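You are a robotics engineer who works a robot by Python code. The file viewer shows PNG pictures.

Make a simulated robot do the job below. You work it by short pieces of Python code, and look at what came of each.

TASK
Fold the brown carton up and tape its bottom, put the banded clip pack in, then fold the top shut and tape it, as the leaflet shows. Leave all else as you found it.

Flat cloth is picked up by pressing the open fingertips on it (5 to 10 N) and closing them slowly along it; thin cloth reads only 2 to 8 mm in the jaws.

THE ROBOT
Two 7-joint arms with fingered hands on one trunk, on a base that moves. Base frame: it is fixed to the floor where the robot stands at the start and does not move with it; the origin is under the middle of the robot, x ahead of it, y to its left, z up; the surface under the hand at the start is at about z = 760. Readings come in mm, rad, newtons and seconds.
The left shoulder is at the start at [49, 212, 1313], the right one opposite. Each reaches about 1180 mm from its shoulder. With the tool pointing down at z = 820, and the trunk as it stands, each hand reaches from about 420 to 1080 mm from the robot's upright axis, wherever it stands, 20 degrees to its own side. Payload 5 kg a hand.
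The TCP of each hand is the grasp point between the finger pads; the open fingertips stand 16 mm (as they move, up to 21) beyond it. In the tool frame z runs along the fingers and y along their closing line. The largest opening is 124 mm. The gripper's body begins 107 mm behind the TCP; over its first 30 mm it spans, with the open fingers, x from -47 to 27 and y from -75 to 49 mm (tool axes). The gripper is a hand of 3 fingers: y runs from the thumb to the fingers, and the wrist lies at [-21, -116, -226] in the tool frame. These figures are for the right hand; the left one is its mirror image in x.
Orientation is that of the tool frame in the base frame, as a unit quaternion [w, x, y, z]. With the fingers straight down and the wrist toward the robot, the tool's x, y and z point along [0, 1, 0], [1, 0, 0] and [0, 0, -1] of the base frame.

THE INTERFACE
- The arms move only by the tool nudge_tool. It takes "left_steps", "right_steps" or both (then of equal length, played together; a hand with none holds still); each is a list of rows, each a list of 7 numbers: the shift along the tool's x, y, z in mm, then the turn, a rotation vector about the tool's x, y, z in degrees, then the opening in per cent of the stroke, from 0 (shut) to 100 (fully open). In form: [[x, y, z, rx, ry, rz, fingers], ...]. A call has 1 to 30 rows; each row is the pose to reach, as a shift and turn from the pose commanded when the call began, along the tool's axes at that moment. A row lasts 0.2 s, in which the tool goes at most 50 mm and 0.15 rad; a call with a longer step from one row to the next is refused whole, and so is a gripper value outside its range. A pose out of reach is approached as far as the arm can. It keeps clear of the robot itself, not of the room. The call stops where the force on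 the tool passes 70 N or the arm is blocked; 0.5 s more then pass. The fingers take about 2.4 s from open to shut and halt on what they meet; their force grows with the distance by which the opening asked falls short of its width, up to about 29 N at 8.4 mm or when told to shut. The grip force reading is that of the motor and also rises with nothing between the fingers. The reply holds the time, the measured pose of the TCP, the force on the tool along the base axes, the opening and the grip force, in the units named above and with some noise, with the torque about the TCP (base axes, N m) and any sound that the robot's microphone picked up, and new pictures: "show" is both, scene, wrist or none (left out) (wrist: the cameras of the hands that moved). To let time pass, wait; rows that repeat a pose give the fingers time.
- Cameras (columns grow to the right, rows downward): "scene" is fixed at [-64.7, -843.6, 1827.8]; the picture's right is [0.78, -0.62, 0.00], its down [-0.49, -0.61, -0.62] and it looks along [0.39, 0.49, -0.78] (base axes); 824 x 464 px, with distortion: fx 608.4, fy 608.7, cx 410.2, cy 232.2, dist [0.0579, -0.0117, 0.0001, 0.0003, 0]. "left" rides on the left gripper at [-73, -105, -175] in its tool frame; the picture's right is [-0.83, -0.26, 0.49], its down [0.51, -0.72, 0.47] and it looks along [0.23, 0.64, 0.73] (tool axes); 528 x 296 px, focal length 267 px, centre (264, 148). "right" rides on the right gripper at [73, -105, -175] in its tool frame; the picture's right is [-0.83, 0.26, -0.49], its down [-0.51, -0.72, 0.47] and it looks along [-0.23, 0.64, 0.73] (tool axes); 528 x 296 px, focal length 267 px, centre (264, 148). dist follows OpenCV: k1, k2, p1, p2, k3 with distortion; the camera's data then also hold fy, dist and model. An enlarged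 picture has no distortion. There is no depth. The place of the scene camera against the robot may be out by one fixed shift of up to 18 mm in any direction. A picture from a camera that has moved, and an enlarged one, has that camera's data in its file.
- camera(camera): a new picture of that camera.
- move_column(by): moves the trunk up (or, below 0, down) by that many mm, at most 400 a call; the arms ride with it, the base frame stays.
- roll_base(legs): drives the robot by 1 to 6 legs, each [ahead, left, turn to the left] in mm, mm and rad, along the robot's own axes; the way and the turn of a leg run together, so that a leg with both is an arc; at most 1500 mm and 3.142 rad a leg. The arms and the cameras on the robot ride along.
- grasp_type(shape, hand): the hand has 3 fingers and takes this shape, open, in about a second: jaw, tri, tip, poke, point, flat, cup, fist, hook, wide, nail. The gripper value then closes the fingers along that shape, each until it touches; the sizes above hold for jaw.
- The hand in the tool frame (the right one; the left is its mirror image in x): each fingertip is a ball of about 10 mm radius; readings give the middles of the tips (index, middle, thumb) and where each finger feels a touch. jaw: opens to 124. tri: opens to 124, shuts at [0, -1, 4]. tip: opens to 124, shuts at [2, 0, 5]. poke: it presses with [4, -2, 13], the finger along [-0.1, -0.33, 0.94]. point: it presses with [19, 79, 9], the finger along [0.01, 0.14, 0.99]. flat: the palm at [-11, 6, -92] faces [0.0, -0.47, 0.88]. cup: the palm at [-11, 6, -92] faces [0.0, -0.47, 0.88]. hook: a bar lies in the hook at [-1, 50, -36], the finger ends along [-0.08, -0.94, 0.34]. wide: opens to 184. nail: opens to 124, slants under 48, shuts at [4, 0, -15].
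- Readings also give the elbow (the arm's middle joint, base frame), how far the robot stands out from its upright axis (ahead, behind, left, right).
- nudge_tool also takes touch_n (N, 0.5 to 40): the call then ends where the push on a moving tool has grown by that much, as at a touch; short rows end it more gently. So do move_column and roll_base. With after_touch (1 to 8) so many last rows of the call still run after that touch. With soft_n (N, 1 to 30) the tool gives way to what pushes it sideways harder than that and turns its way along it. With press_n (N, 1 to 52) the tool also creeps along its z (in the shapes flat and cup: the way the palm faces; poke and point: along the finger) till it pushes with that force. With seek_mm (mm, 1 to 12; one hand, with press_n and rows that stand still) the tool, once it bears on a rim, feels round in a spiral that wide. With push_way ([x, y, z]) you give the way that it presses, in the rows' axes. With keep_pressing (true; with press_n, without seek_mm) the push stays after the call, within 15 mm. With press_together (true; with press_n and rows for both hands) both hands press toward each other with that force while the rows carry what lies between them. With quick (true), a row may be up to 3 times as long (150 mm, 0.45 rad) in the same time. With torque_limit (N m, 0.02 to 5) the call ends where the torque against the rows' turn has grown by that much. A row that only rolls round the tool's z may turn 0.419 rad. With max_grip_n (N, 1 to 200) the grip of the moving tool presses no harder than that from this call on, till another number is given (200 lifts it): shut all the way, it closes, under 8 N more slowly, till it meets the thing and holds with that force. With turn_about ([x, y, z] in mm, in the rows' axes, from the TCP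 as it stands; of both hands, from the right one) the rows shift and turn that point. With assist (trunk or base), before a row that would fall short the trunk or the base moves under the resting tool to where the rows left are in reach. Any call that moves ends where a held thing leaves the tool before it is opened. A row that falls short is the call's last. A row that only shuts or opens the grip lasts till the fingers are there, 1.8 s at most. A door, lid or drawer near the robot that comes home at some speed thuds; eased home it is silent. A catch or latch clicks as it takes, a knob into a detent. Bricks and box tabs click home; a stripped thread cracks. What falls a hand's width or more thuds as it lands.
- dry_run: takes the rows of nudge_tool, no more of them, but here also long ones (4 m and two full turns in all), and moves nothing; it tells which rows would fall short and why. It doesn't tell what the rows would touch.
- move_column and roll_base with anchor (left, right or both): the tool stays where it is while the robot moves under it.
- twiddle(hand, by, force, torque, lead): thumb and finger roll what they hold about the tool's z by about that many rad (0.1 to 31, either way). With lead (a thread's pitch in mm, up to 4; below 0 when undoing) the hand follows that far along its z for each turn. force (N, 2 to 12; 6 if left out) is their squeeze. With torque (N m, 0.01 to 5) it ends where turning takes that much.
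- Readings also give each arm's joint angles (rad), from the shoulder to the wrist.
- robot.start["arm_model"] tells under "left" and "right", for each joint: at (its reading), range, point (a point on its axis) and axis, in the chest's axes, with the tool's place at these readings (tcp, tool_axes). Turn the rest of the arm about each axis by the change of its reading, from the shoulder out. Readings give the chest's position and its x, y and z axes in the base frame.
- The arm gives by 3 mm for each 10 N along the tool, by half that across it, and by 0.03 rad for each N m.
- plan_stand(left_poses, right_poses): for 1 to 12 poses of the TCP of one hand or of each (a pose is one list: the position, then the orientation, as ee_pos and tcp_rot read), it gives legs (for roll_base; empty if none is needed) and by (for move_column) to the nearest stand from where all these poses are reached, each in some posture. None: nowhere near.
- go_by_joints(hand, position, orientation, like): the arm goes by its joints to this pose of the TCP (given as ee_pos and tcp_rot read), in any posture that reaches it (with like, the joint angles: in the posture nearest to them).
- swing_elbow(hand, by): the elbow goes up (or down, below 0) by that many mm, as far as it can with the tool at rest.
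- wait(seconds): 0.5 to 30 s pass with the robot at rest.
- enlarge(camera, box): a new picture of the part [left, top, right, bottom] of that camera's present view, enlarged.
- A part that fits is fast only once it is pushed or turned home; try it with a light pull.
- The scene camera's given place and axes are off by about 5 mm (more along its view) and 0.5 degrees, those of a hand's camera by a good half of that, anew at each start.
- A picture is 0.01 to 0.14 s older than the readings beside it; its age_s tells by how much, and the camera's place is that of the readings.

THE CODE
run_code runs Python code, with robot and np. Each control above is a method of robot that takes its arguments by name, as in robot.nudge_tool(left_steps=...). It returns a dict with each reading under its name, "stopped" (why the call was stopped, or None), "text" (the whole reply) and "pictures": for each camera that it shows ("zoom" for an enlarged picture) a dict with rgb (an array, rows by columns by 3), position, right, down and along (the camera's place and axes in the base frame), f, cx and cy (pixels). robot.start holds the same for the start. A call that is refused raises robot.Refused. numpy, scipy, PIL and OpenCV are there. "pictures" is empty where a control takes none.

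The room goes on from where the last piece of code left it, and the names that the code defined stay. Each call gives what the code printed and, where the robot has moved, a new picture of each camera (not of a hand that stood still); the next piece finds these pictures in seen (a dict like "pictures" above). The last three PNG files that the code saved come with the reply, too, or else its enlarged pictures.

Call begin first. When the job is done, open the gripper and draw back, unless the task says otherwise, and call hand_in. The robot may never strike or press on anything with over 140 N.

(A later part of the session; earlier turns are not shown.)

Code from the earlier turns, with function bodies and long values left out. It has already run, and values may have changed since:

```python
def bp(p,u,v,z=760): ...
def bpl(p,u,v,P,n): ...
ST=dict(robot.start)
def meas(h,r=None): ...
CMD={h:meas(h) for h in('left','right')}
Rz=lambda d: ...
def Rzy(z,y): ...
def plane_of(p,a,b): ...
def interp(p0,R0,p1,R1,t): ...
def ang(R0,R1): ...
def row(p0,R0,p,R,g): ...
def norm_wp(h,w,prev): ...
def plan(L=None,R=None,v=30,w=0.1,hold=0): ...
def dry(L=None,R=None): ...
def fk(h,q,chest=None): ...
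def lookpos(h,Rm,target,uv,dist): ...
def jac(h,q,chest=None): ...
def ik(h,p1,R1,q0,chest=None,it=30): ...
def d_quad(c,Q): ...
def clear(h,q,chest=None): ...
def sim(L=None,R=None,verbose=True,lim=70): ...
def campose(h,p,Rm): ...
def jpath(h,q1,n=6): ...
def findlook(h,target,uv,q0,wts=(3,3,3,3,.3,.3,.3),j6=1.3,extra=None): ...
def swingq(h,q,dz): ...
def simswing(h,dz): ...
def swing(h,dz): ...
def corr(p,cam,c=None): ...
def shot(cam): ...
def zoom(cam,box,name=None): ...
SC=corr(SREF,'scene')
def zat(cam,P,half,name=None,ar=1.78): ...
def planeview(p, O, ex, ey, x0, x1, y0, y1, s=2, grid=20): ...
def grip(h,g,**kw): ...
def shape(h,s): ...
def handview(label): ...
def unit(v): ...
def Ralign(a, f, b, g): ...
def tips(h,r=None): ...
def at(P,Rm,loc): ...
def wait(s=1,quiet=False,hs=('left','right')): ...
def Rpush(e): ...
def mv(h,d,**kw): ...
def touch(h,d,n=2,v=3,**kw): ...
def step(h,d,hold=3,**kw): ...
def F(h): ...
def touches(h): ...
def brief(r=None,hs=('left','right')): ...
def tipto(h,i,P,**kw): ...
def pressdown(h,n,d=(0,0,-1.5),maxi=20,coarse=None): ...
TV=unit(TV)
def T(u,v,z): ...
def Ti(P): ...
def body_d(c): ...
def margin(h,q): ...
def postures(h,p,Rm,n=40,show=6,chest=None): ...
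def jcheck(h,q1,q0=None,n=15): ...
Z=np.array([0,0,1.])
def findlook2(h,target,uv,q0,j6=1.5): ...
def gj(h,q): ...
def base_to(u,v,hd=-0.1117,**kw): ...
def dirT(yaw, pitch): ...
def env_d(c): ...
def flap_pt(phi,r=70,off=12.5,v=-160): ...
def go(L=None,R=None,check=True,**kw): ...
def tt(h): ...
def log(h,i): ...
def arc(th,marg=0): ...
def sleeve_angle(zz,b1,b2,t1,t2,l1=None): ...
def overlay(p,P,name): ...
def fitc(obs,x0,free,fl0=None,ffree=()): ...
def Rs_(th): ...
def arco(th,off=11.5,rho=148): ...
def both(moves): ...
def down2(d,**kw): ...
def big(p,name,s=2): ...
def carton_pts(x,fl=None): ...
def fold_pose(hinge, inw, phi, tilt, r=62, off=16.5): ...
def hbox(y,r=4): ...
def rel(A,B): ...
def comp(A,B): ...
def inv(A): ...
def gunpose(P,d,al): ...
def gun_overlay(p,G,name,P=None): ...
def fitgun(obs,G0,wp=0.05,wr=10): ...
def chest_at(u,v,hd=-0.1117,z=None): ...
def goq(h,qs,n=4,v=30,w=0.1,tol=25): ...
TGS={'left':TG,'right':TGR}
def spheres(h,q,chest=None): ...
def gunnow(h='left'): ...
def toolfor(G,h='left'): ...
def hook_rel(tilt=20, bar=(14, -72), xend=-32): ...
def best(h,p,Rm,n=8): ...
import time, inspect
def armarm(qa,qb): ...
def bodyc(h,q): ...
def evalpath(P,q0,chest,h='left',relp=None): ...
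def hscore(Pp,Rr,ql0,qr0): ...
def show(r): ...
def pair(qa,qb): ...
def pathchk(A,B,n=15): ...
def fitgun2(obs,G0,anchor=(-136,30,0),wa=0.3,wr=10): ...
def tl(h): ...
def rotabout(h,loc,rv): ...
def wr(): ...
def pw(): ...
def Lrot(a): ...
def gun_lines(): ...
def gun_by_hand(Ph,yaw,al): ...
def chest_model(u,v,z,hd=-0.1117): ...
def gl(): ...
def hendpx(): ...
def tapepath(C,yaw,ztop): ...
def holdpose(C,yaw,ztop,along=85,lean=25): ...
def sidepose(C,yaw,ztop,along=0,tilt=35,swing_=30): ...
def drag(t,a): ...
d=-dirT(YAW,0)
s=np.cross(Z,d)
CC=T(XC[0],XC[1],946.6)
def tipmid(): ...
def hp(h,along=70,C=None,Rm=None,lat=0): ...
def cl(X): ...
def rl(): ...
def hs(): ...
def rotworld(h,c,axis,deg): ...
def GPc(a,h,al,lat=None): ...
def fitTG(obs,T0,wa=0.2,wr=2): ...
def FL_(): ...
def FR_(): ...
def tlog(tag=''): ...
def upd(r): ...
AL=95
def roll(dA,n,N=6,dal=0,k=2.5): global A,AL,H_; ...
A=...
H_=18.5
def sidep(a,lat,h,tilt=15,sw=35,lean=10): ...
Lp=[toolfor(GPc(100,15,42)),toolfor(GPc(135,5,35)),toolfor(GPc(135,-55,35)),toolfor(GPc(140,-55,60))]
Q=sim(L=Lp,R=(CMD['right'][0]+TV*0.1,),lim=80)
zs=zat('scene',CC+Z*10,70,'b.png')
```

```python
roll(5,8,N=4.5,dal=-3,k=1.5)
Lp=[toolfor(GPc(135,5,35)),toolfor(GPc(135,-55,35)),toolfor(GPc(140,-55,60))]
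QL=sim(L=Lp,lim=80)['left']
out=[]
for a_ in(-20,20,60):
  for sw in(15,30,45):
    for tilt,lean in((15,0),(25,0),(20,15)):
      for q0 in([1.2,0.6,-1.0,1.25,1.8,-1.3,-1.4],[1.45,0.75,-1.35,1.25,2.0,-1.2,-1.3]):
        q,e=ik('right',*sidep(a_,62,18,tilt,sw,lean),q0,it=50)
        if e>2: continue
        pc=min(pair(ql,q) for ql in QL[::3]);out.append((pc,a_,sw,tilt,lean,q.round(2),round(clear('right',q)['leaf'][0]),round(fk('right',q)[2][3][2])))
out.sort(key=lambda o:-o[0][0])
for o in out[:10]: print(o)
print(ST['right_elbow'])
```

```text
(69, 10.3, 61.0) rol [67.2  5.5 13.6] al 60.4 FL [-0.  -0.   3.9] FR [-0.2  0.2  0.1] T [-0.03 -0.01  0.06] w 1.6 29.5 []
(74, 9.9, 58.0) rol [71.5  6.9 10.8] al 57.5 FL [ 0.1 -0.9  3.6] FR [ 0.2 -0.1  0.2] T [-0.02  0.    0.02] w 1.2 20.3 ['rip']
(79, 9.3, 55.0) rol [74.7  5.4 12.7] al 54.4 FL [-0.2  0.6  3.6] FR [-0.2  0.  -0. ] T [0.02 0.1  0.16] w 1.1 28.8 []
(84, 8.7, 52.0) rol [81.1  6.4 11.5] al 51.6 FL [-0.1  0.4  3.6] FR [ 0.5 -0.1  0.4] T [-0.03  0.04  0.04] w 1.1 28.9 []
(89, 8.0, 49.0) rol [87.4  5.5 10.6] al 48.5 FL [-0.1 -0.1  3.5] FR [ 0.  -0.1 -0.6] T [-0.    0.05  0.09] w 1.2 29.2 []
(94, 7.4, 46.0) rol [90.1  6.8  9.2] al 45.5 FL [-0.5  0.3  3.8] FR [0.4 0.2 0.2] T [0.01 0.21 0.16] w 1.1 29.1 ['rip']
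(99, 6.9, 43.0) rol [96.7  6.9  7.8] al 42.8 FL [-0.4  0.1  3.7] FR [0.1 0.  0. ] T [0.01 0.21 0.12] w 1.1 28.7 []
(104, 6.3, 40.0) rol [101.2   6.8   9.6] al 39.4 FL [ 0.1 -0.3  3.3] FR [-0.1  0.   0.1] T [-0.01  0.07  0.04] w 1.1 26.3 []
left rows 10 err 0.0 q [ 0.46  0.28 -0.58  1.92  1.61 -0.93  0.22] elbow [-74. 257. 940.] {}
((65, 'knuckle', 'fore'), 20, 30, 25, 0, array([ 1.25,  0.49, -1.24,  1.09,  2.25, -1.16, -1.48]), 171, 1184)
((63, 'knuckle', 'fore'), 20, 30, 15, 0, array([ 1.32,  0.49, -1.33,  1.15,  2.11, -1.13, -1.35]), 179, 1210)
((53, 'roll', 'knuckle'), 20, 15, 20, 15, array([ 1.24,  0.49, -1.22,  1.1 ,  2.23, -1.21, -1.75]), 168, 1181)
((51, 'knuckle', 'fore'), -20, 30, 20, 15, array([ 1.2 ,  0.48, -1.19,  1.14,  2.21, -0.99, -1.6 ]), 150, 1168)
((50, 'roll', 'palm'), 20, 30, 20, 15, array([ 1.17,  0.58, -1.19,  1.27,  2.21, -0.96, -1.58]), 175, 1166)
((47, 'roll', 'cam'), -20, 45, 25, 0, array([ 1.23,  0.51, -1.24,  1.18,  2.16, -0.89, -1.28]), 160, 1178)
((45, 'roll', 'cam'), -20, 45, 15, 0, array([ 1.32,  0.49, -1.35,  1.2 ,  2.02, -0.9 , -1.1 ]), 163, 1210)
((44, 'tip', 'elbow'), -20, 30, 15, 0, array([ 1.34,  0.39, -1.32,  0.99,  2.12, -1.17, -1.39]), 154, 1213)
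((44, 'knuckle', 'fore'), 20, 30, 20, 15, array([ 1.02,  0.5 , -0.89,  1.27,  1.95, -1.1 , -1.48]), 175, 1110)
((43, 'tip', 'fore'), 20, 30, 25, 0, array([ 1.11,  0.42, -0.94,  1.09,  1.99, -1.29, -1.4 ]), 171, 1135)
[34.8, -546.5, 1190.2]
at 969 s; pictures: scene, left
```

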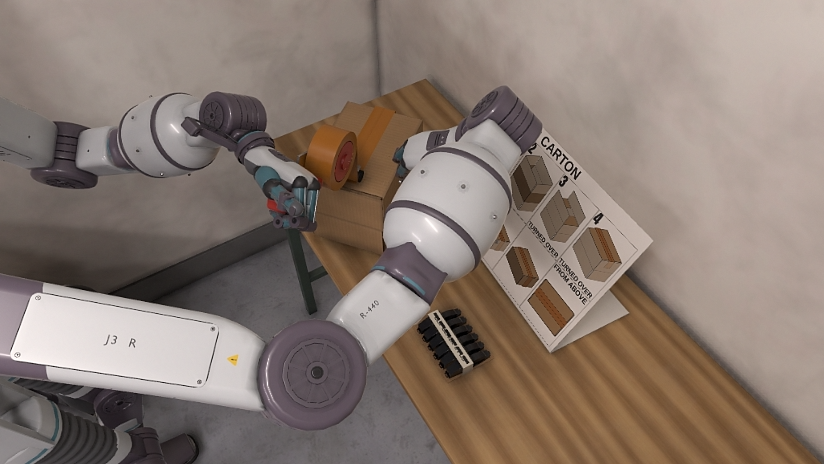

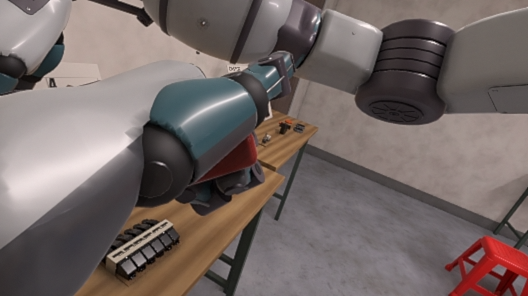

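```python
shape('right','jaw');go(R=(None,None,0),hold=1,quiet=True)
Ws=[sidep(50,140,60,15,20,0),sidep(20,60,45,15,30,0),sidep(20,60,26,15,30,0)]
sim(R=Ws,L=(CMD['left'][0]+TV*0.1,),lim=80)
go(R=Ws,v=15,hold=1,quiet=True)
if ST['right_elbow'][2]<1185: swing('right',1205-ST['right_elbow'][2])
for i in range(12):
    step('right',-Z*(2.5 if F('right')[2]<2 else 1.5),hold=2)
    if F('right')[2]>12: break
rl();tlog();print(min(pair(ql,np.array(ST['right_joint angles'])) for ql in QL))
zs=zat('scene',CC+d*60,70,'b.png')
```

```text
left rows 11 err 0.1 q [ 0.52  0.3  -0.66  2.02  1.32 -0.97  0.22] elbow [-53. 266. 951.] {}
right rows 11 err 0.4 q [ 1.15  0.42 -0.97  1.16  1.81 -1.3  -1.25] elbow [  65. -466. 1148.] {}
arm-arm (37, 'knuckle', 'fore', 10)
right elbow [80.1, -491.6, 1203.4] [1.297, 0.483, -1.274, 1.161, 2.056, -1.152, -1.312] None
tips [[20.0, 50.8, 15.3], [4.4, 64.7, 15.9], [20.0, 64.2, 16.3]] F [ 0.6  1.  13.1] w 0.0 g 29.5 []
 rol [102.7   6.2   8. ] al 39.6 FL [-0.5  0.5  3.9] FR [ 0.6  1.  13.1] T [0.01 0.06 0.07] w 1.1 28.7 []
(56, 'knuckle', 'fore')
at 984 s; pictures: scene, right, b.png
```

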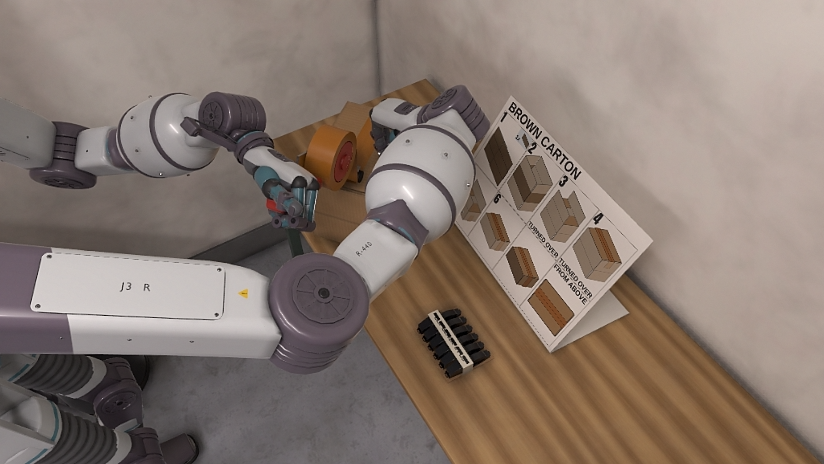

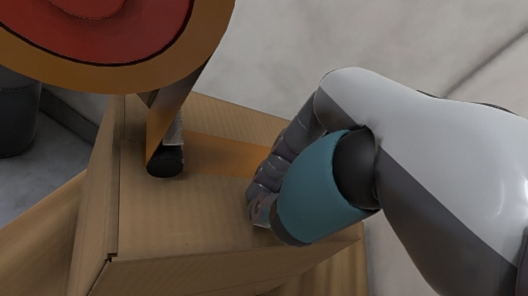

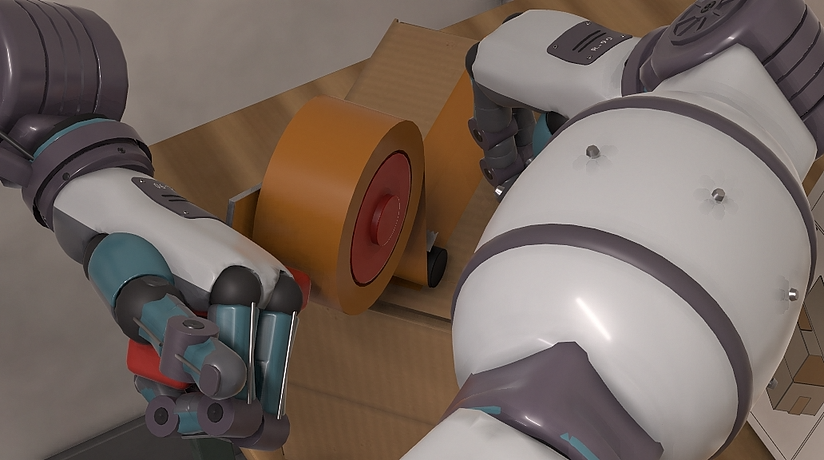

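```python
zr=zoom('right',[0,0,356,200],'a.png');G=gunnow('left');gun_overlay(zr,G,'b.png')
Lp=[toolfor(GPc(118,5,25)),toolfor(GPc(135,0,25)),toolfor(GPc(135,-60,25)),toolfor(GPc(140,-60,60))]
QL=sim(L=Lp,R=(CMD['right'][0]+TV*0.1,),lim=80)['left']
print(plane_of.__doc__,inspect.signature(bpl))
```

```text
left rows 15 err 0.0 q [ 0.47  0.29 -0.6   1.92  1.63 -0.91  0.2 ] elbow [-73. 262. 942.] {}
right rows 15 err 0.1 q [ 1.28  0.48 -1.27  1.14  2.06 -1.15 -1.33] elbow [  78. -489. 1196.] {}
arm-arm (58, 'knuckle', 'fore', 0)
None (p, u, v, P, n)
at 984 s; pictures: a.png, b.png
```

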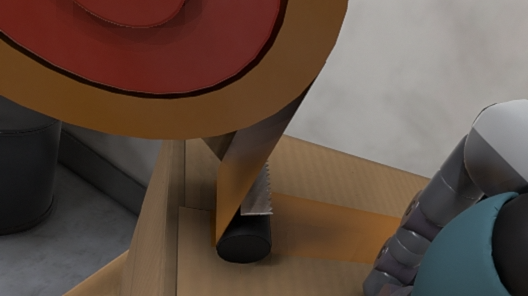

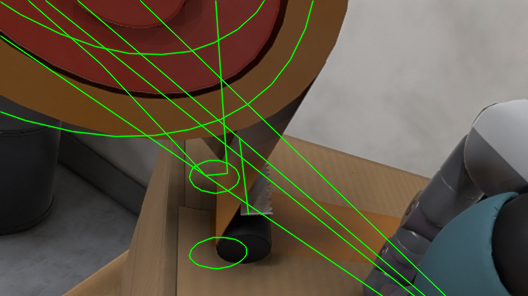

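```python
ML=meas('left')
Tn=fitTG([(ML,zr,'rol',244,249),(ML,zr,'teeth',272,213),(ML,zs,'rol',437,267),(ML,zs,'face',381,216),(ML,zs,'teeth',437,233),(ML,zs,'prt',229,200)],TGS['left'])
Gn=comp(ML,Tn);gun_overlay(zr,Gn,'a.png');gun_overlay(zs,Gn,'b.png')
print(cl(Gn[0]),np.degrees(np.arctan2(-Gn[1][2,0],-Gn[1][:,0]@d)),Gn[1][:,2]@d,Gn[1][2,2])
print('edge',cl(bp(zr,180,207,949.5)),cl(bp(zr,177,290,949.5)),cl(bp(zr,166,207,945)))
```

```text
roller shift(gun axes) [ 5.9  9.7 -1. ] hand [ 6.2  2.7 -0.9] rot [1.9 0.1 1.5] res [0.5 0.5 0.8 0.8 1.3 0.2]
[92.   5.3 11.7] 38.085699545462994 0.02088022320261938 -0.028987729800130303
edge [118.    1.9   2.9] [118.7  48.7   2.9] [123.2  -0.8  -1.6]
at 984 s; pictures: a.png, b.png
```

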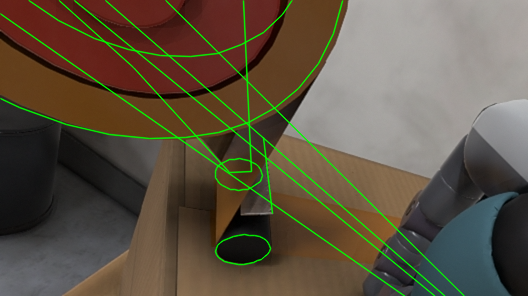

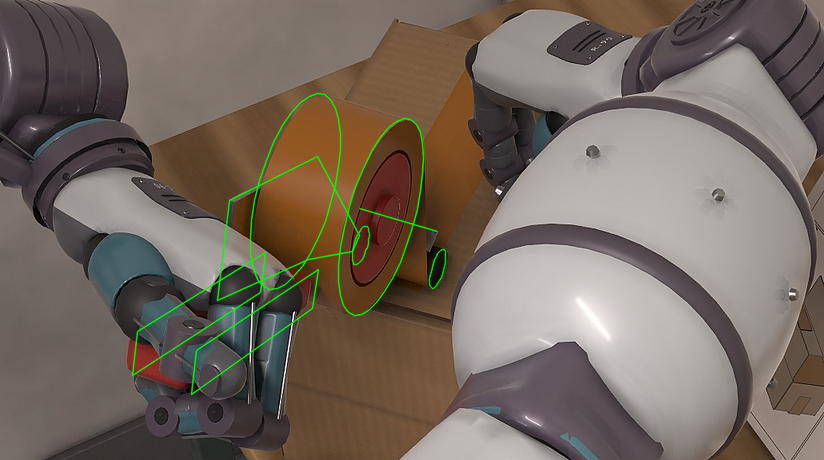

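```python
TGS['left']=Tn
Gc=comp(CMD['left'],Tn);x=cl(Gc[0]);A,H_=float(x[0]),float(x[2]);AL=float(np.degrees(np.arctan2(-Gc[1][2,0],-Gc[1][:,0]@d)));print(x,AL);SEAM=3.5
A=round(A,1);AL=round(AL,1)
roll(3.5,6,N=3.2,dal=-2.3,k=0.7)
zr=zoom('right',[0,30,320,210],'a.png')
```

```text
[93.3  4.  10. ] 38.50637397458418
(96.8, 11.1, 36.2) rol [95.4  5.3 12.3] al 35.9 FL [ 0.2 -0.2  2.8] FR [ 0.8  0.5 11.8] T [-0.08 -0.09 -0.03] w 1.1 26.0 []
(100.3, 10.5, 33.900000000000006) rol [98.5  4.1 11. ] al 33.4 FL [ 0.2 -0.4  3.1] FR [ 0.9  0.6 11.7] T [-0.02 -0.03  0.06] w 1.5 20.0 []
(103.8, 10.4, 31.600000000000005) rol [101.8   4.5  12.8] al 31.1 FL [-0.3 -0.3  3.4] FR [ 1.4  0.6 11.3] T [-0.04  0.05  0.05] w 1.6 29.2 []
(107.3, 10.7, 29.300000000000004) rol [104.7   4.7  11.6] al 28.8 FL [-0.2  0.1  2.7] FR [ 1.   0.4 11.7] T [-0.04  0.03  0.03] w 1.6 29.3 []
(110.8, 10.0, 27.000000000000004) rol [109.3   5.3  11.7] al 26.5 FL [-0.3  0.4  2.3] FR [ 1.2  0.6 11.2] T [-0.12 -0.11 -0.04] w 1.1 29.1 []
(114.3, 8.7, 24.700000000000003) rol [112.    4.9  11.1] al 23.9 FL [-0.1  0.1  3.1] FR [ 1.   0.3 11.4] T [-0.07  0.12  0.07] w 1.1 28.9 []
at 993 s; pictures: scene, left, a.png
```

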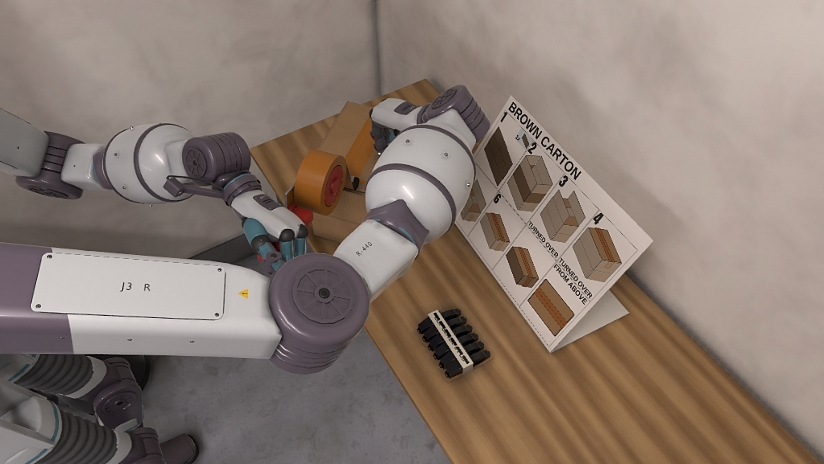

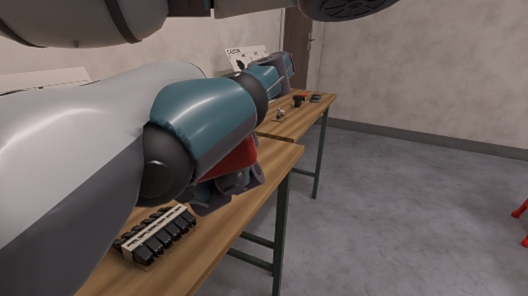

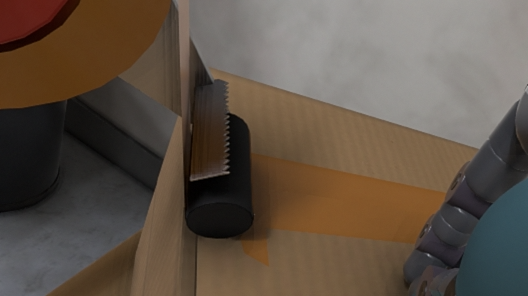

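```python
print(cl(bpl(zr,221,220,CC+s*30,s)))
AL=24.7
def Cmat(al):
    a=np.radians(al);b=np.array([np.cos(a),np.sin(a)]);u_=np.array([-np.sin(a),np.cos(a)]);return 3.8*np.outer(u_,u_)+0.5*np.outer(b,b)
def F2(): f=FL_();return np.array([f[0],f[2]])
real0=np.array([112.,11.5]);F0=np.array([0,3.1]);cmd0=np.array([A,H_]);corr_=np.zeros(2)
def goreal(P,Fd,hold=2):
    global A,H_
    c=cmd0+(np.array(P)-real0)-Cmat(AL)@(np.array(Fd)-F0)+corr_;A,H_=map(float,c)
    r=go(L=toolfor(GPc(A,H_,AL)),v=3,w=0.03,hold=hold,quiet=True);tlog((np.round(P,1).tolist(),c.round(1).tolist()))
for P,Fd in(((116,11.5),(0,3)),((119,11.5),(0,3))): goreal(P,Fd)
for ph in(15,30,45,60):
    n=np.array([np.sin(np.radians(ph)),np.cos(np.radians(ph))]);goreal(np.array([119.5,-0.5])+12*n,3*n)
    if np.linalg.norm(F2())>7 or np.linalg.norm(F2())<0.8: break
zr=zoom('right',[0,30,320,210],'a.png')
```

```text
[112.4  30.   12.4]
([116.0, 11.5], [118.2, 9.0]) rol [115.9   4.9  13.1] al 24.0 FL [-0.  -0.1  2.9] FR [ 1.1  0.5 11.7] T [-0.03  0.01  0.1 ] w 1.1 29.1 []
([119.0, 11.5], [121.2, 9.0]) rol [119.3   4.8  13.4] al 24.0 FL [0.1 0.1 2.4] FR [ 0.8  0.5 11.2] T [-0.02  0.03  0.06] w 1.1 29.4 []
([122.6, 11.1], [123.8, 9.9]) rol [122.1   4.8  11.6] al 24.4 FL [ 1.5 -0.   2.3] FR [ 0.7  1.  11.5] T [-0.06 -0.12 -0.04] w 1.1 28.7 []
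([125.5, 9.9], [125.6, 10.6]) rol [122.7   3.3  11. ] al 24.3 FL [1.1 0.1 2.2] FR [ 0.7  0.6 11.3] T [-0.06 -0.21 -0.02] w 1.1 29.1 []
([128.0, 8.0], [126.8, 11.0]) rol [124.8   5.1   9.5] al 24.8 FL [ 1.6 -0.1  1.9] FR [ 1.2  0.3 11.6] T [-0.11 -0.36 -0.14] w 1.1 29.0 []
([129.9, 5.5], [127.4, 11.1]) rol [124.7   4.7  10. ] al 24.6 FL [ 1.9 -0.3  1.8] FR [ 0.8  0.5 11.2] T [-0.15 -0.38 -0.15] w 1.1 29.1 []
at 997 s; pictures: scene, left, a.png
```

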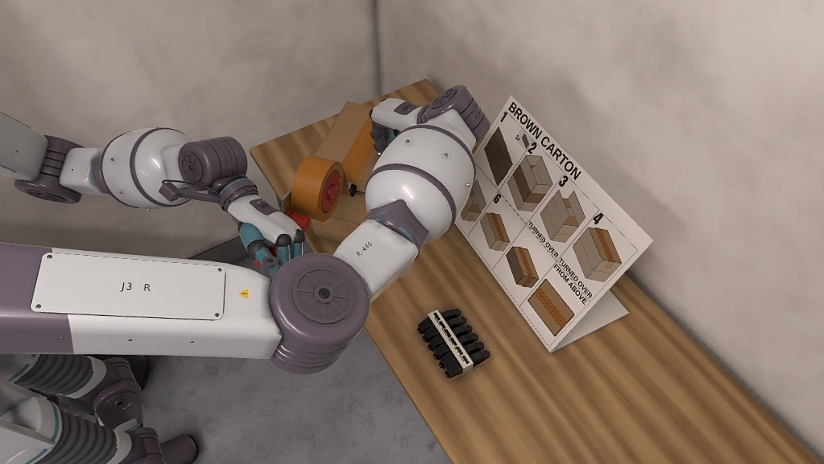

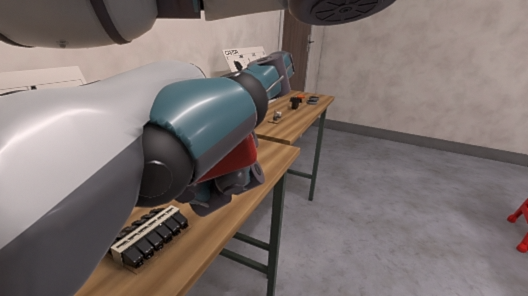

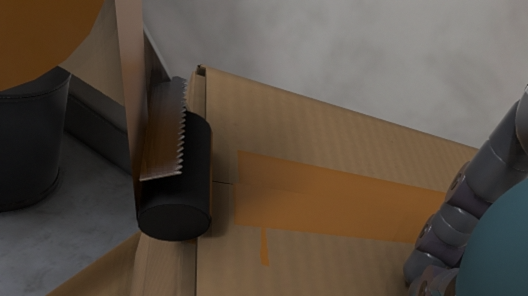

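```python
for ph in(30,10):
    n=np.array([np.sin(np.radians(ph)),np.cos(np.radians(ph))]);goreal(np.array([119.5,0.5])+12*n,2*n)
goreal((114,12.5),(0,2.5));goreal((108,12),(0,3.5));goreal((108,11.5),(0,5))
for i in range(4):
    if F2()[1]>4.7: break
    corr_+=-Cmat(AL)@np.array([0,0.6]);goreal((108,11.5),(0,5))
zr=zoom('right',[0,30,320,210],'a.png')
```

```text
([125.5, 10.9], [125.0, 13.8]) rol [123.4   4.6  12.4] al 24.7 FL [ 1.4 -0.2  1.4] FR [ 0.7  0.4 11.2] T [-0.17 -0.37 -0.12] w 1.1 29.2 []
([121.6, 12.3], [122.1, 13.6]) rol [120.5   2.4  13.4] al 24.5 FL [ 0.9 -0.1  2.2] FR [ 0.6  0.7 11.4] T [-0.12 -0.2  -0.03] w 1.1 29.3 []
([114.0, 12.5], [115.5, 11.6]) rol [113.6   6.1  12.4] al 24.4 FL [0.4 0.1 2.4] FR [ 0.8  0.8 12.2] T [-0.08 -0.08 -0.02] w 1.1 28.9 []
([108, 12], [110.8, 7.9]) rol [108.3   5.9  10. ] al 23.9 FL [ 0.3 -0.1  3.4] FR [ 0.6  0.8 11.6] T [-0.04  0.16  0.13] w 1.1 28.5 []
([108.0, 11.5], [112.7, 2.6]) rol [108.1   6.4   9. ] al 23.4 FL [-0.   0.   4.9] FR [ 0.4  0.2 11.2] T [0.09 0.58 0.22] w 1.1 28.7 ['rip']
at 1002 s; pictures: scene, left, a.png
```

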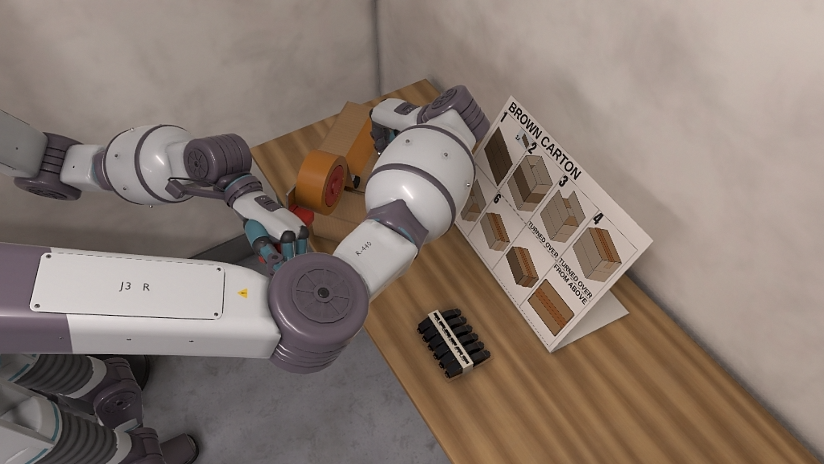

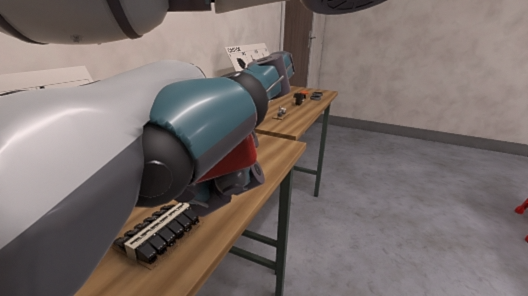

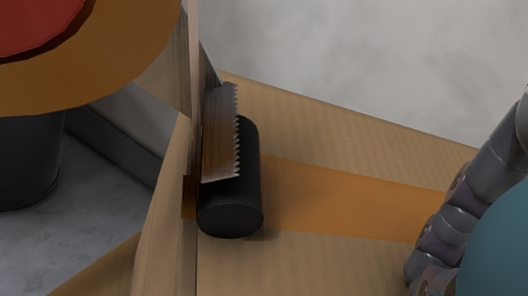

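```python
sim(L=[toolfor(GPc(112,10,15)),toolfor(GPc(135,0,15)),toolfor(GPc(135,-55,15))],R=(CMD['right'][0]+TV*0.1,),lim=80)
for AL in(21,18,15): goreal((113,11.5),(0,3.5),hold=1)
goreal((119,11.5),(0,3.5))
for ph in(20,40,60):
    n=np.array([np.sin(np.radians(ph)),np.cos(np.radians(ph))]);goreal(np.array([119.5,-0.5])+12*n,4*n)
    if np.linalg.norm(F2())>8: break
for P,Fd in(((132,0),(4,1.5)),((133.5,-5),(4.5,0.5)),((134,-10),(5,0))):
    goreal(P,Fd)
    if np.linalg.norm(F2())>8: break
zr=zoom('right',[0,50,320,230],'a.png')
```

```text
left rows 7 err 0.3 q [ 0.37  0.31 -0.88  1.95  0.9  -0.79 -0.01] elbow [-119.  269.  927.] {}
right rows 7 err 0.1 q [ 1.28  0.48 -1.27  1.14  2.06 -1.15 -1.33] elbow [  78. -488. 1197.] {}
arm-arm (68, 'roller', 'tip', 0)
([113.0, 11.5], [115.7, 7.4]) rol [112.7   5.   10.6] al 20.3 FL [0.  0.4 2.7] FR [ 0.9  0.6 10.3] T [0.02 0.29 0.14] w 1.1 29.3 []
([113.0, 11.5], [115.7, 7.3]) rol [111.9   4.5   8.9] al 17.5 FL [-0.1 -0.5  3.6] FR [ 1.1  0.7 11.9] T [0.03 0.24 0.19] w 1.1 28.6 []
([113.0, 11.5], [115.6, 7.3]) rol [112.4   5.7   8.5] al 14.3 FL [0.3 0.1 3.8] FR [ 0.7  0.3 10.3] T [0.02 0.37 0.18] w 1.1 29.4 []
([119.0, 11.5], [121.6, 7.3]) rol [119.3   5.8  10.7] al 13.8 FL [0.3 0.1 3.5] FR [ 0.7  0.5 11.6] T [-0.03  0.17  0.11] w 1.1 29.0 []
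([123.6, 10.8], [125.5, 6.8]) rol [123.5   6.5  11.6] al 13.9 FL [ 1.6 -0.1  3. ] FR [ 0.5  0.4 10.7] T [-0.03  0.22  0.07] w 1.6 28.6 []
([127.2, 8.7], [127.6, 8.2]) rol [127.2   5.    9.5] al 14.3 FL [ 2.6 -0.2  1.8] FR [ 0.4  0.2 10.6] T [-0.12 -0.16 -0.07] w 1.5 28.6 []
([129.9, 5.5], [128.8, 9.5]) rol [126.5   5.4   8.8] al 14.7 FL [1.5 0.3 1.6] FR [ 0.6 -0.  10.7] T [-0.14 -0.29 -0.1 ] w 1.2 29.0 []
([132, 0], [130.1, 6.2]) rol [128.6   5.4   6. ] al 14.6 FL [ 0.6 -0.   2. ] FR [ 0.6  0.2 10.8] T [-0.11 -0.14 -0.06] w 1.2 29.1 []
([133.5, -5.0], [130.4, 5.2]) rol [129.9   6.2   5.9] al 14.4 FL [1.5 0.4 2.3] FR [ 0.3  0.2 10.7] T [-0.12 -0.07  0.02] w 1.2 29.0 []
([134, -10], [130.1, 2.4]) rol [128.1   4.8   6.5] al 14.0 FL [ 2.7 -0.1  2.5] FR [-0.   0.8 10.5] T [-0.05  0.08  0.02] w 1.2 29.1 []
at 1014 s; pictures: scene, left, a.png
```

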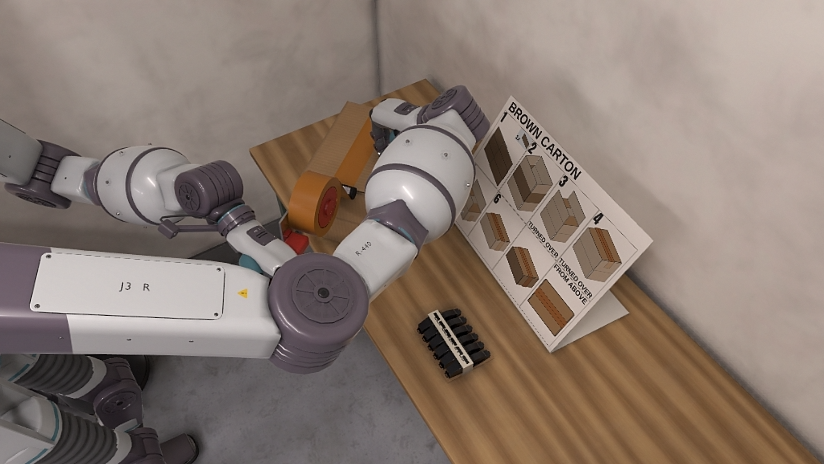

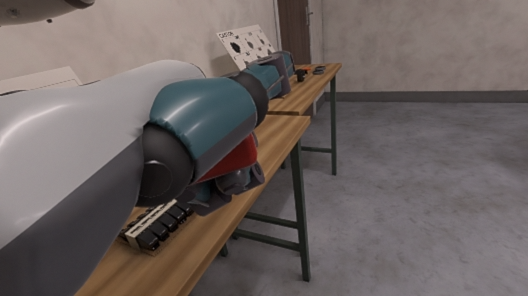

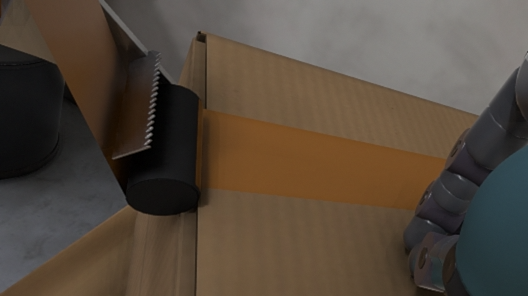

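```python
def follow(n,N=4.8,ds=2.5,stop=None):
    global A,H_
    for i in range(n):
        f=F2();m=np.linalg.norm(f)
        nn_=f/m if m>1.2 else np.array([1.,0])
        ph=np.clip(np.degrees(np.arctan2(nn_[0],nn_[1])),20,90)
        if ph>72: ph=90
        nn_=np.array([np.sin(np.radians(ph)),np.cos(np.radians(ph))]);t=np.array([nn_[1],-nn_[0]])
        c=nn_@Cmat(AL)@nn_*0.6
        dv=t*ds+nn_*np.clip((f@nn_-N)*c,-1.5,2);A+=dv[0];H_+=dv[1]
        go(L=toolfor(GPc(A,H_,AL)),v=3,hold=2,quiet=True);tlog((round(A,1),round(H_,1)))
        if np.linalg.norm(F2())>10 or (stop and stop()): break
follow(10)
zr=zoom('right',[0,80,320,260],'a.png')
```

```text
(np.float64(131.3), np.float64(0.1)) rol [129.7   4.    4.2] al 14.0 FL [2.6 0.2 2.7] FR [-0.2  0.2 10.4] T [-0.07  0.15  0.06] w 1.2 29.2 []
(np.float64(132.4), np.float64(-2.3)) rol [132.3   5.1  -3.9] al 14.7 FL [3.8 0.3 2.2] FR [ 0.1  0.3 11.1] T [-0.25 -0.62 -0.2 ] w 1.2 29.3 ['rip']
(np.float64(133.5), np.float64(-4.6)) rol [133.5   4.5 -10.1] al 15.6 FL [2.5 0.2 0.1] FR [ 0.5  0.2 10.8] T [-0.25 -0.62 -0.21] w 1.2 28.7 []
(np.float64(132.5), np.float64(-7.1)) rol [132.1   5.2 -12.9] al 15.5 FL [ 3.3 -0.1  0.2] FR [ 0.3  0.4 10.5] T [-0.22 -0.56 -0.23] w 1.2 29.0 []
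(np.float64(131.9), np.float64(-9.6)) rol [131.7   4.3 -14.3] al 15.4 FL [3.5 0.3 0.7] FR [ 0.2  0.3 10.6] T [-0.23 -0.53 -0.21] w 1.2 29.2 ['rip']
(np.float64(131.3), np.float64(-12.1)) rol [130.5   6.1 -16.5] al 15.4 FL [ 4.9 -0.4  0.7] FR [-0.6 -0.  10.3] T [-0.28 -0.56 -0.27] w 1.2 29.1 []
(np.float64(131.3), np.float64(-14.6)) rol [130.2   5.4 -19.4] al 15.4 FL [ 5.9 -0.1  1.1] FR [-1.5  0.3 11.1] T [-0.25 -0.53 -0.27] w 1.2 28.7 []
(np.float64(131.8), np.float64(-17.1)) rol [131.4   5.6 -21.7] al 15.4 FL [3.2 0.2 0.3] FR [-0.6  0.3 10.7] T [-0.23 -0.55 -0.2 ] w 1.2 28.6 []
(np.float64(131.1), np.float64(-19.6)) rol [131.1   5.1 -23.2] al 15.4 FL [ 4.6 -0.4  0.3] FR [-0.8  0.3 10.8] T [-0.26 -0.58 -0.2 ] w 1.2 29.4 []
(np.float64(131.0), np.float64(-22.1)) rol [130.7   4.9 -27. ] al 15.5 FL [ 5.4 -0.2  0.1] FR [-0.5  0.3 10.3] T [-0.22 -0.54 -0.18] w 1.2 28.8 []
at 1021 s; pictures: scene, left, a.png
```

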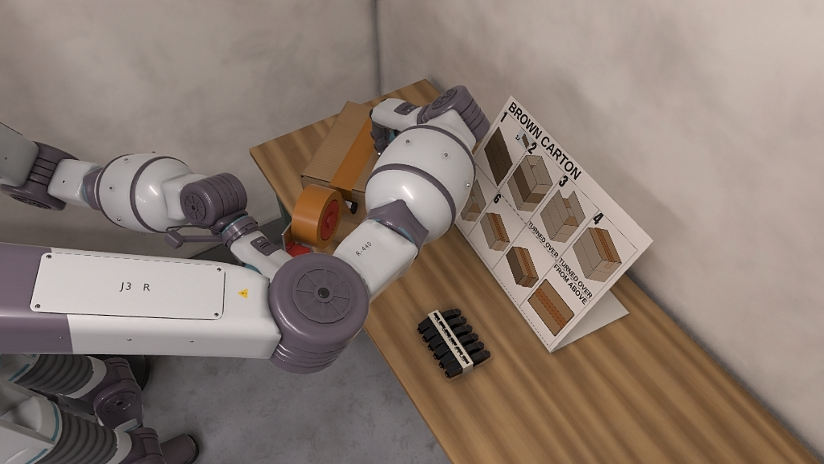

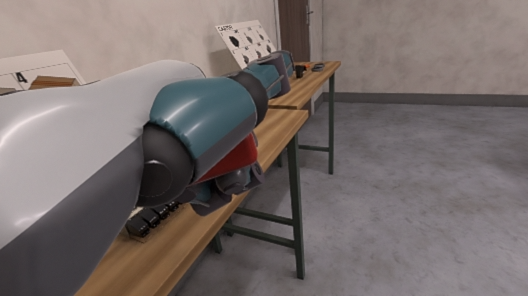

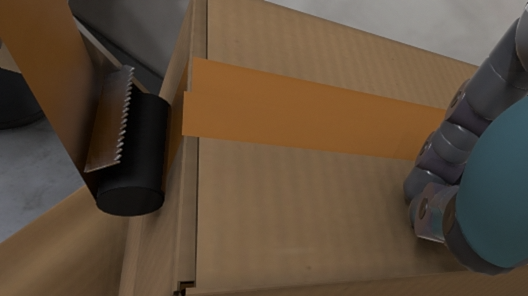

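```python
follow(8,N=5,ds=3.2)
zr=zoom('right',[0,110,320,290],'a.png');print(cl(gunnow('left')[0]))
```

```text
(np.float64(131.2), np.float64(-25.3)) rol [130.5   3.6 -29.5] al 15.4 FL [5.5 0.  0.9] FR [-1.2  0.2 10.9] T [-0.24 -0.54 -0.23] w 1.2 29.3 []
(np.float64(131.4), np.float64(-28.5)) rol [130.7   3.5 -33.2] al 15.4 FL [ 5.8 -0.1  0.5] FR [-1.1  0.1 10.2] T [-0.26 -0.54 -0.22] w 1.2 28.8 ['rip']
(np.float64(131.8), np.float64(-31.7)) rol [130.1   4.8 -37.5] al 15.6 FL [ 3.8 -0.1  0.2] FR [-0.7  0.4 11. ] T [-0.24 -0.61 -0.2 ] w 1.2 28.8 []
(np.float64(131.3), np.float64(-34.9)) rol [130.4   5.7 -41.4] al 15.5 FL [ 4.8 -0.1 -0.1] FR [-0.9 -0.1 10.3] T [-0.25 -0.65 -0.21] w 1.2 28.9 []
(np.float64(131.2), np.float64(-38.1)) rol [130.3   3.6 -42.5] al 15.5 FL [ 6.3 -0.1  0.7] FR [-1.5  0.  10.5] T [-0.21 -0.56 -0.2 ] w 1.2 28.7 []
(np.float64(131.7), np.float64(-41.3)) rol [129.6   5.8 -46.2] al 15.6 FL [ 4.9 -0.1  0.8] FR [-1.8  0.2 10.8] T [-0.22 -0.6  -0.2 ] w 1.2 28.9 []
(np.float64(131.7), np.float64(-44.5)) rol [130.3   4.4 -50.5] al 15.5 FL [ 5.3 -0.1  0.7] FR [-1.3  0.2 10.2] T [-0.28 -0.53 -0.22] w 1.2 29.2 []
(np.float64(131.8), np.float64(-47.7)) rol [129.7   5.1 -52.8] al 15.4 FL [ 4.8 -0.2  0.6] FR [-1.9  0.3 10.4] T [-0.23 -0.57 -0.23] w 1.2 28.6 []
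[129.7   5.1 -52.8]
at 1028 s; pictures: scene, left, a.png
```

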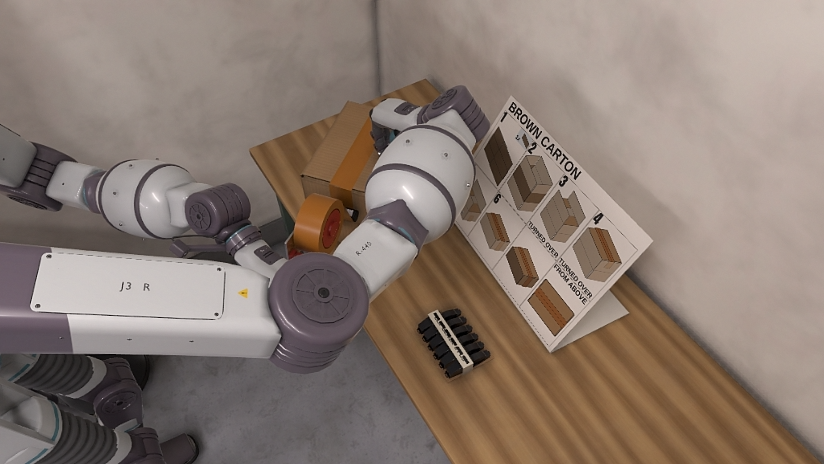

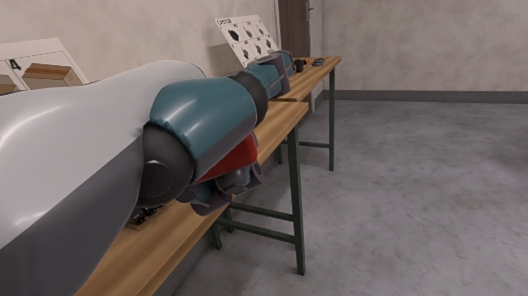

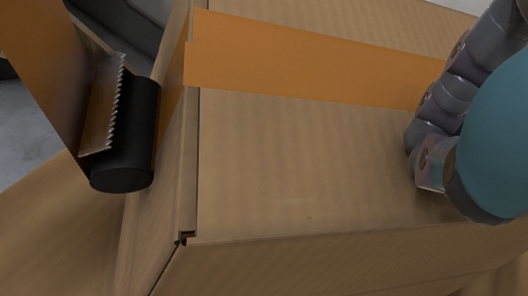

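```python
A+=1.5;go(L=toolfor(GPc(A,H_,AL)),v=3,hold=2,quiet=True);tlog()
follow(3,N=1.8,ds=3.3)
def tilt(n,da,N=1.8):
    global A,AL
    for i in range(n):
        f=F2();c=np.array([1,0])@Cmat(AL)@np.array([1,0])*0.6
        A+=float(np.clip((f[0]-N)*c,-1.5,2));AL+=da
        go(L=toolfor(GPc(A,H_,AL)),v=3,w=0.03,hold=2,quiet=True);tlog((round(A,1),round(H_,1),AL))
        if np.linalg.norm(F2())>9 or ST.get('heard'): break
tilt(8,4)
zr=zoom('right',[0,110,320,290],'a.png')
```

```text
rol [130.2   4.5 -53.8] al 15.7 FL [1.2 0.2 0.1] FR [-0.6  0.7 11.1] T [-0.22 -0.66 -0.15] w 1.2 29.1 []
(np.float64(133.1), np.float64(-51.0)) rol [130.3   4.5 -56. ] al 15.7 FL [ 0.1 -0.2 -0.2] FR [-1.2  0.9 11.1] T [-0.24 -0.68 -0.21] w 1.2 29.4 []
(np.float64(132.3), np.float64(-54.3)) rol [129.1   5.  -59.8] al 15.7 FL [2.2 0.3 0. ] FR [-1.6  0.5 10.2] T [-0.26 -0.65 -0.27] w 1.2 29.1 []
(np.float64(132.5), np.float64(-57.6)) rol [130.6   4.9 -62.6] al 15.7 FL [ 1.4 -0.  -0. ] FR [-1.   0.9 11.1] T [-0.24 -0.67 -0.19] w 1.2 29.1 []
(np.float64(132.4), np.float64(-57.6), 19) rol [130.9   5.  -63.9] al 19.8 FL [0.6 0.2 0. ] FR [-0.3  0.7 10.9] T [-0.26 -0.76 -0.26] w 1.2 28.7 []
(np.float64(131.8), np.float64(-57.6), 23) rol [129.8   4.5 -63.3] al 23.8 FL [ 1.6 -0.   0. ] FR [-1.2  0.2 10.3] T [-0.26 -0.8  -0.26] w 1.2 29.1 []
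(np.float64(131.6), np.float64(-57.6), 27) rol [129.6   5.3 -59.7] al 27.0 FL [ 1.4  0.5 -0.1] FR [-1.  -0.2 10.8] T [-0.26 -0.77 -0.24] w 1.1 29.0 []
(np.float64(131.4), np.float64(-57.6), 31) rol [129.    3.4 -57. ] al 30.6 FL [1.1 0.5 0.1] FR [-0.7  1.1 10.2] T [-0.25 -0.82 -0.23] w 1.1 29.0 []
(np.float64(130.8), np.float64(-57.6), 35) rol [128.2   4.7 -59.7] al 34.7 FL [ 2.2 -0.1  0.2] FR [-0.5  0.7 10.3] T [-0.24 -0.93 -0.24] w 1.1 29.2 []
(np.float64(131.2), np.float64(-57.6), 39) rol [129.6   5.6 -57. ] al 38.7 FL [ 0.8  0.1 -0.2] FR [-0.1  0.4 10.5] T [-0.28 -0.85 -0.24] w 1.1 28.9 []
(np.float64(130.1), np.float64(-57.6), 43) rol [128.2   4.2 -56.2] al 42.6 FL [ 1.9 -0.4  0.3] FR [-0.6  0.6 10.2] T [-0.27 -0.92 -0.28] w 1.1 29.1 []
(np.float64(130.3), np.float64(-57.6), 47) rol [127.1   5.2 -56.4] al 46.6 FL [1.5 0.4 0. ] FR [ 0.   0.7 10.3] T [-0.26 -0.96 -0.2 ] w 1.1 29.5 []
at 1048 s; pictures: scene, left, a.png
```

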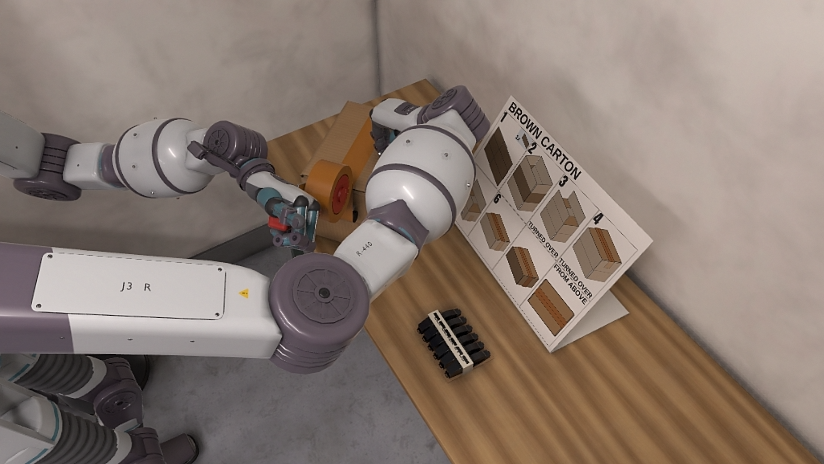

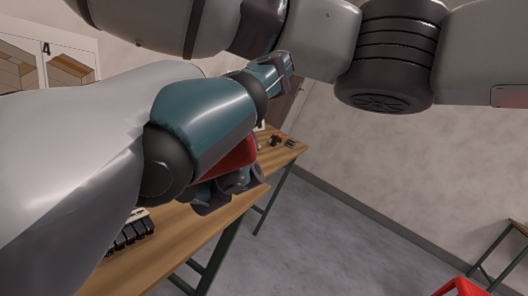

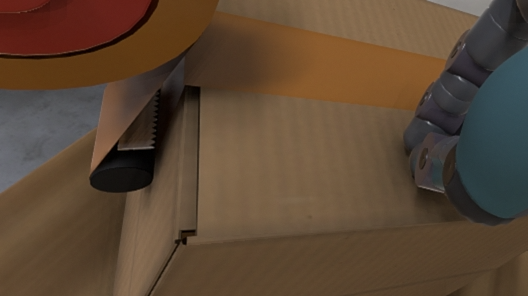

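```python
tilt(5,2.5,N=2.6)
zr=zoom('right',[0,130,240,265],'a.png')
```

```text
(np.float64(128.8), np.float64(-57.6), 49.5) rol [126.5   3.7 -57.2] al 49.3 FL [ 2.3  0.6 -0.2] FR [-1.1 -0.1 10.2] T [-0.33 -1.08 -0.29] w 1.1 29.1 []
(np.float64(128.4), np.float64(-57.6), 52.0) rol [126.1   4.1 -57.2] al 51.6 FL [ 2.5 -0.   0.5] FR [-0.6  0.9 10.1] T [-0.3  -1.11 -0.28] w 1.1 29.4 []
(np.float64(128.3), np.float64(-57.6), 54.5) rol [125.9   4.9 -56.7] al 54.3 FL [2.1 0.  0.2] FR [-0.6  0.5 10. ] T [-0.31 -1.16 -0.35] w 1.1 28.6 []
(np.float64(127.4), np.float64(-57.6), 57.0) rol [125.7   4.7 -57.4] al 56.9 FL [3.5 0.1 1.6] FR [-1.2  0.3  9.9] T [-0.3  -1.02 -0.31] w 1.1 28.9 ['snap']
at 1054 s; pictures: scene, left, a.png
```

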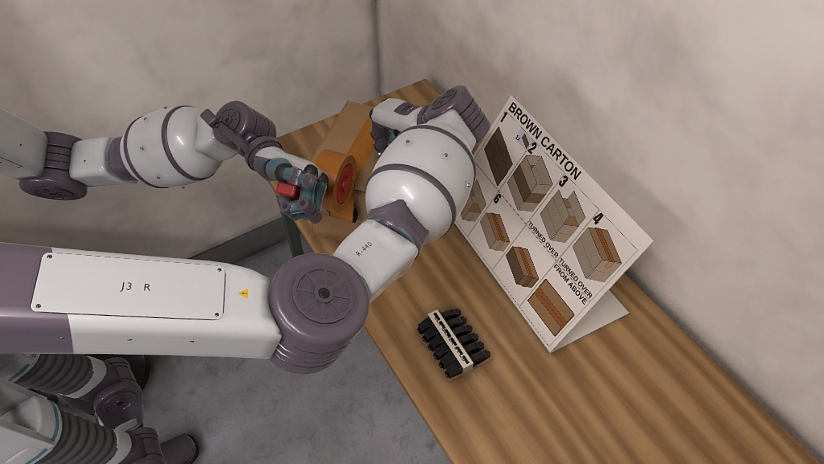

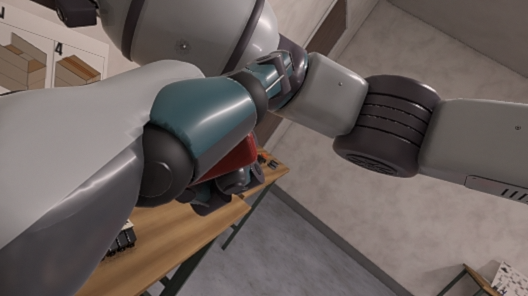

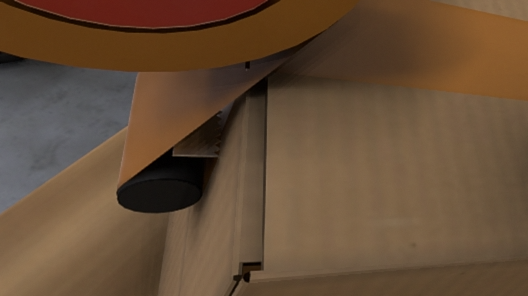

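```python
A+=12;go(L=toolfor(GPc(A,H_,AL-2,lat=0)),v=3,hold=2,quiet=True);tlog()
zr=zoom('right',[0,130,240,265],'a.png')
Ws=[toolfor(GPc(160,-50,50,lat=-25)),toolfor(GPc(150,-10,45,lat=-130)),toolfor(GPc(60,60,35,lat=-210))]
sim(L=Ws,R=(CMD['right'][0]+TV*0.1,),lim=80)
go(L=Ws,v=15,w=0.05,hold=1,quiet=True);tlog();gl()
zs=zat('scene',CC+d*60,70,'b.png')
```

```text
rol [135.6   0.3 -56. ] al 54.4 FL [ 0.1  0.3 -0. ] FR [-0.2  0.3 10.4] T [-0.2  -0.78 -0.15] w 1.1 28.9 []
left rows 12 err 0.0 q [ 0.24  0.75 -0.42  2.4   1.58 -0.88  0.14] elbow [-158.  470. 1019.] {'wallL': (70, 'elbow', 11)}
right rows 12 err 0.1 q [ 1.28  0.48 -1.27  1.14  2.06 -1.16 -1.33] elbow [  77. -487. 1197.] {}
arm-arm (76, 'knuckle', 'fore', 0)
 rol [  57.8 -207.8   62.2] al 34.6 FL [0.4 0.4 0.2] FR [-0.1  0.4 10.3] T [-0.25 -0.79 -0.19] w 1.1 29.1 []
w 1.1 g 29.1 F [-0.1 -0.5 -4. ] Tt [-0.25 -0.79 -0.19] [[-11.7, -8.1, -64.7], [12.1, -4.7, -74.1], [-31.5, -2.4, -81.0]] q [ 0.25  0.74 -0.42  2.4   1.57 -0.89  0.14]
at 1061 s; pictures: scene, left, a.png, b.png
```

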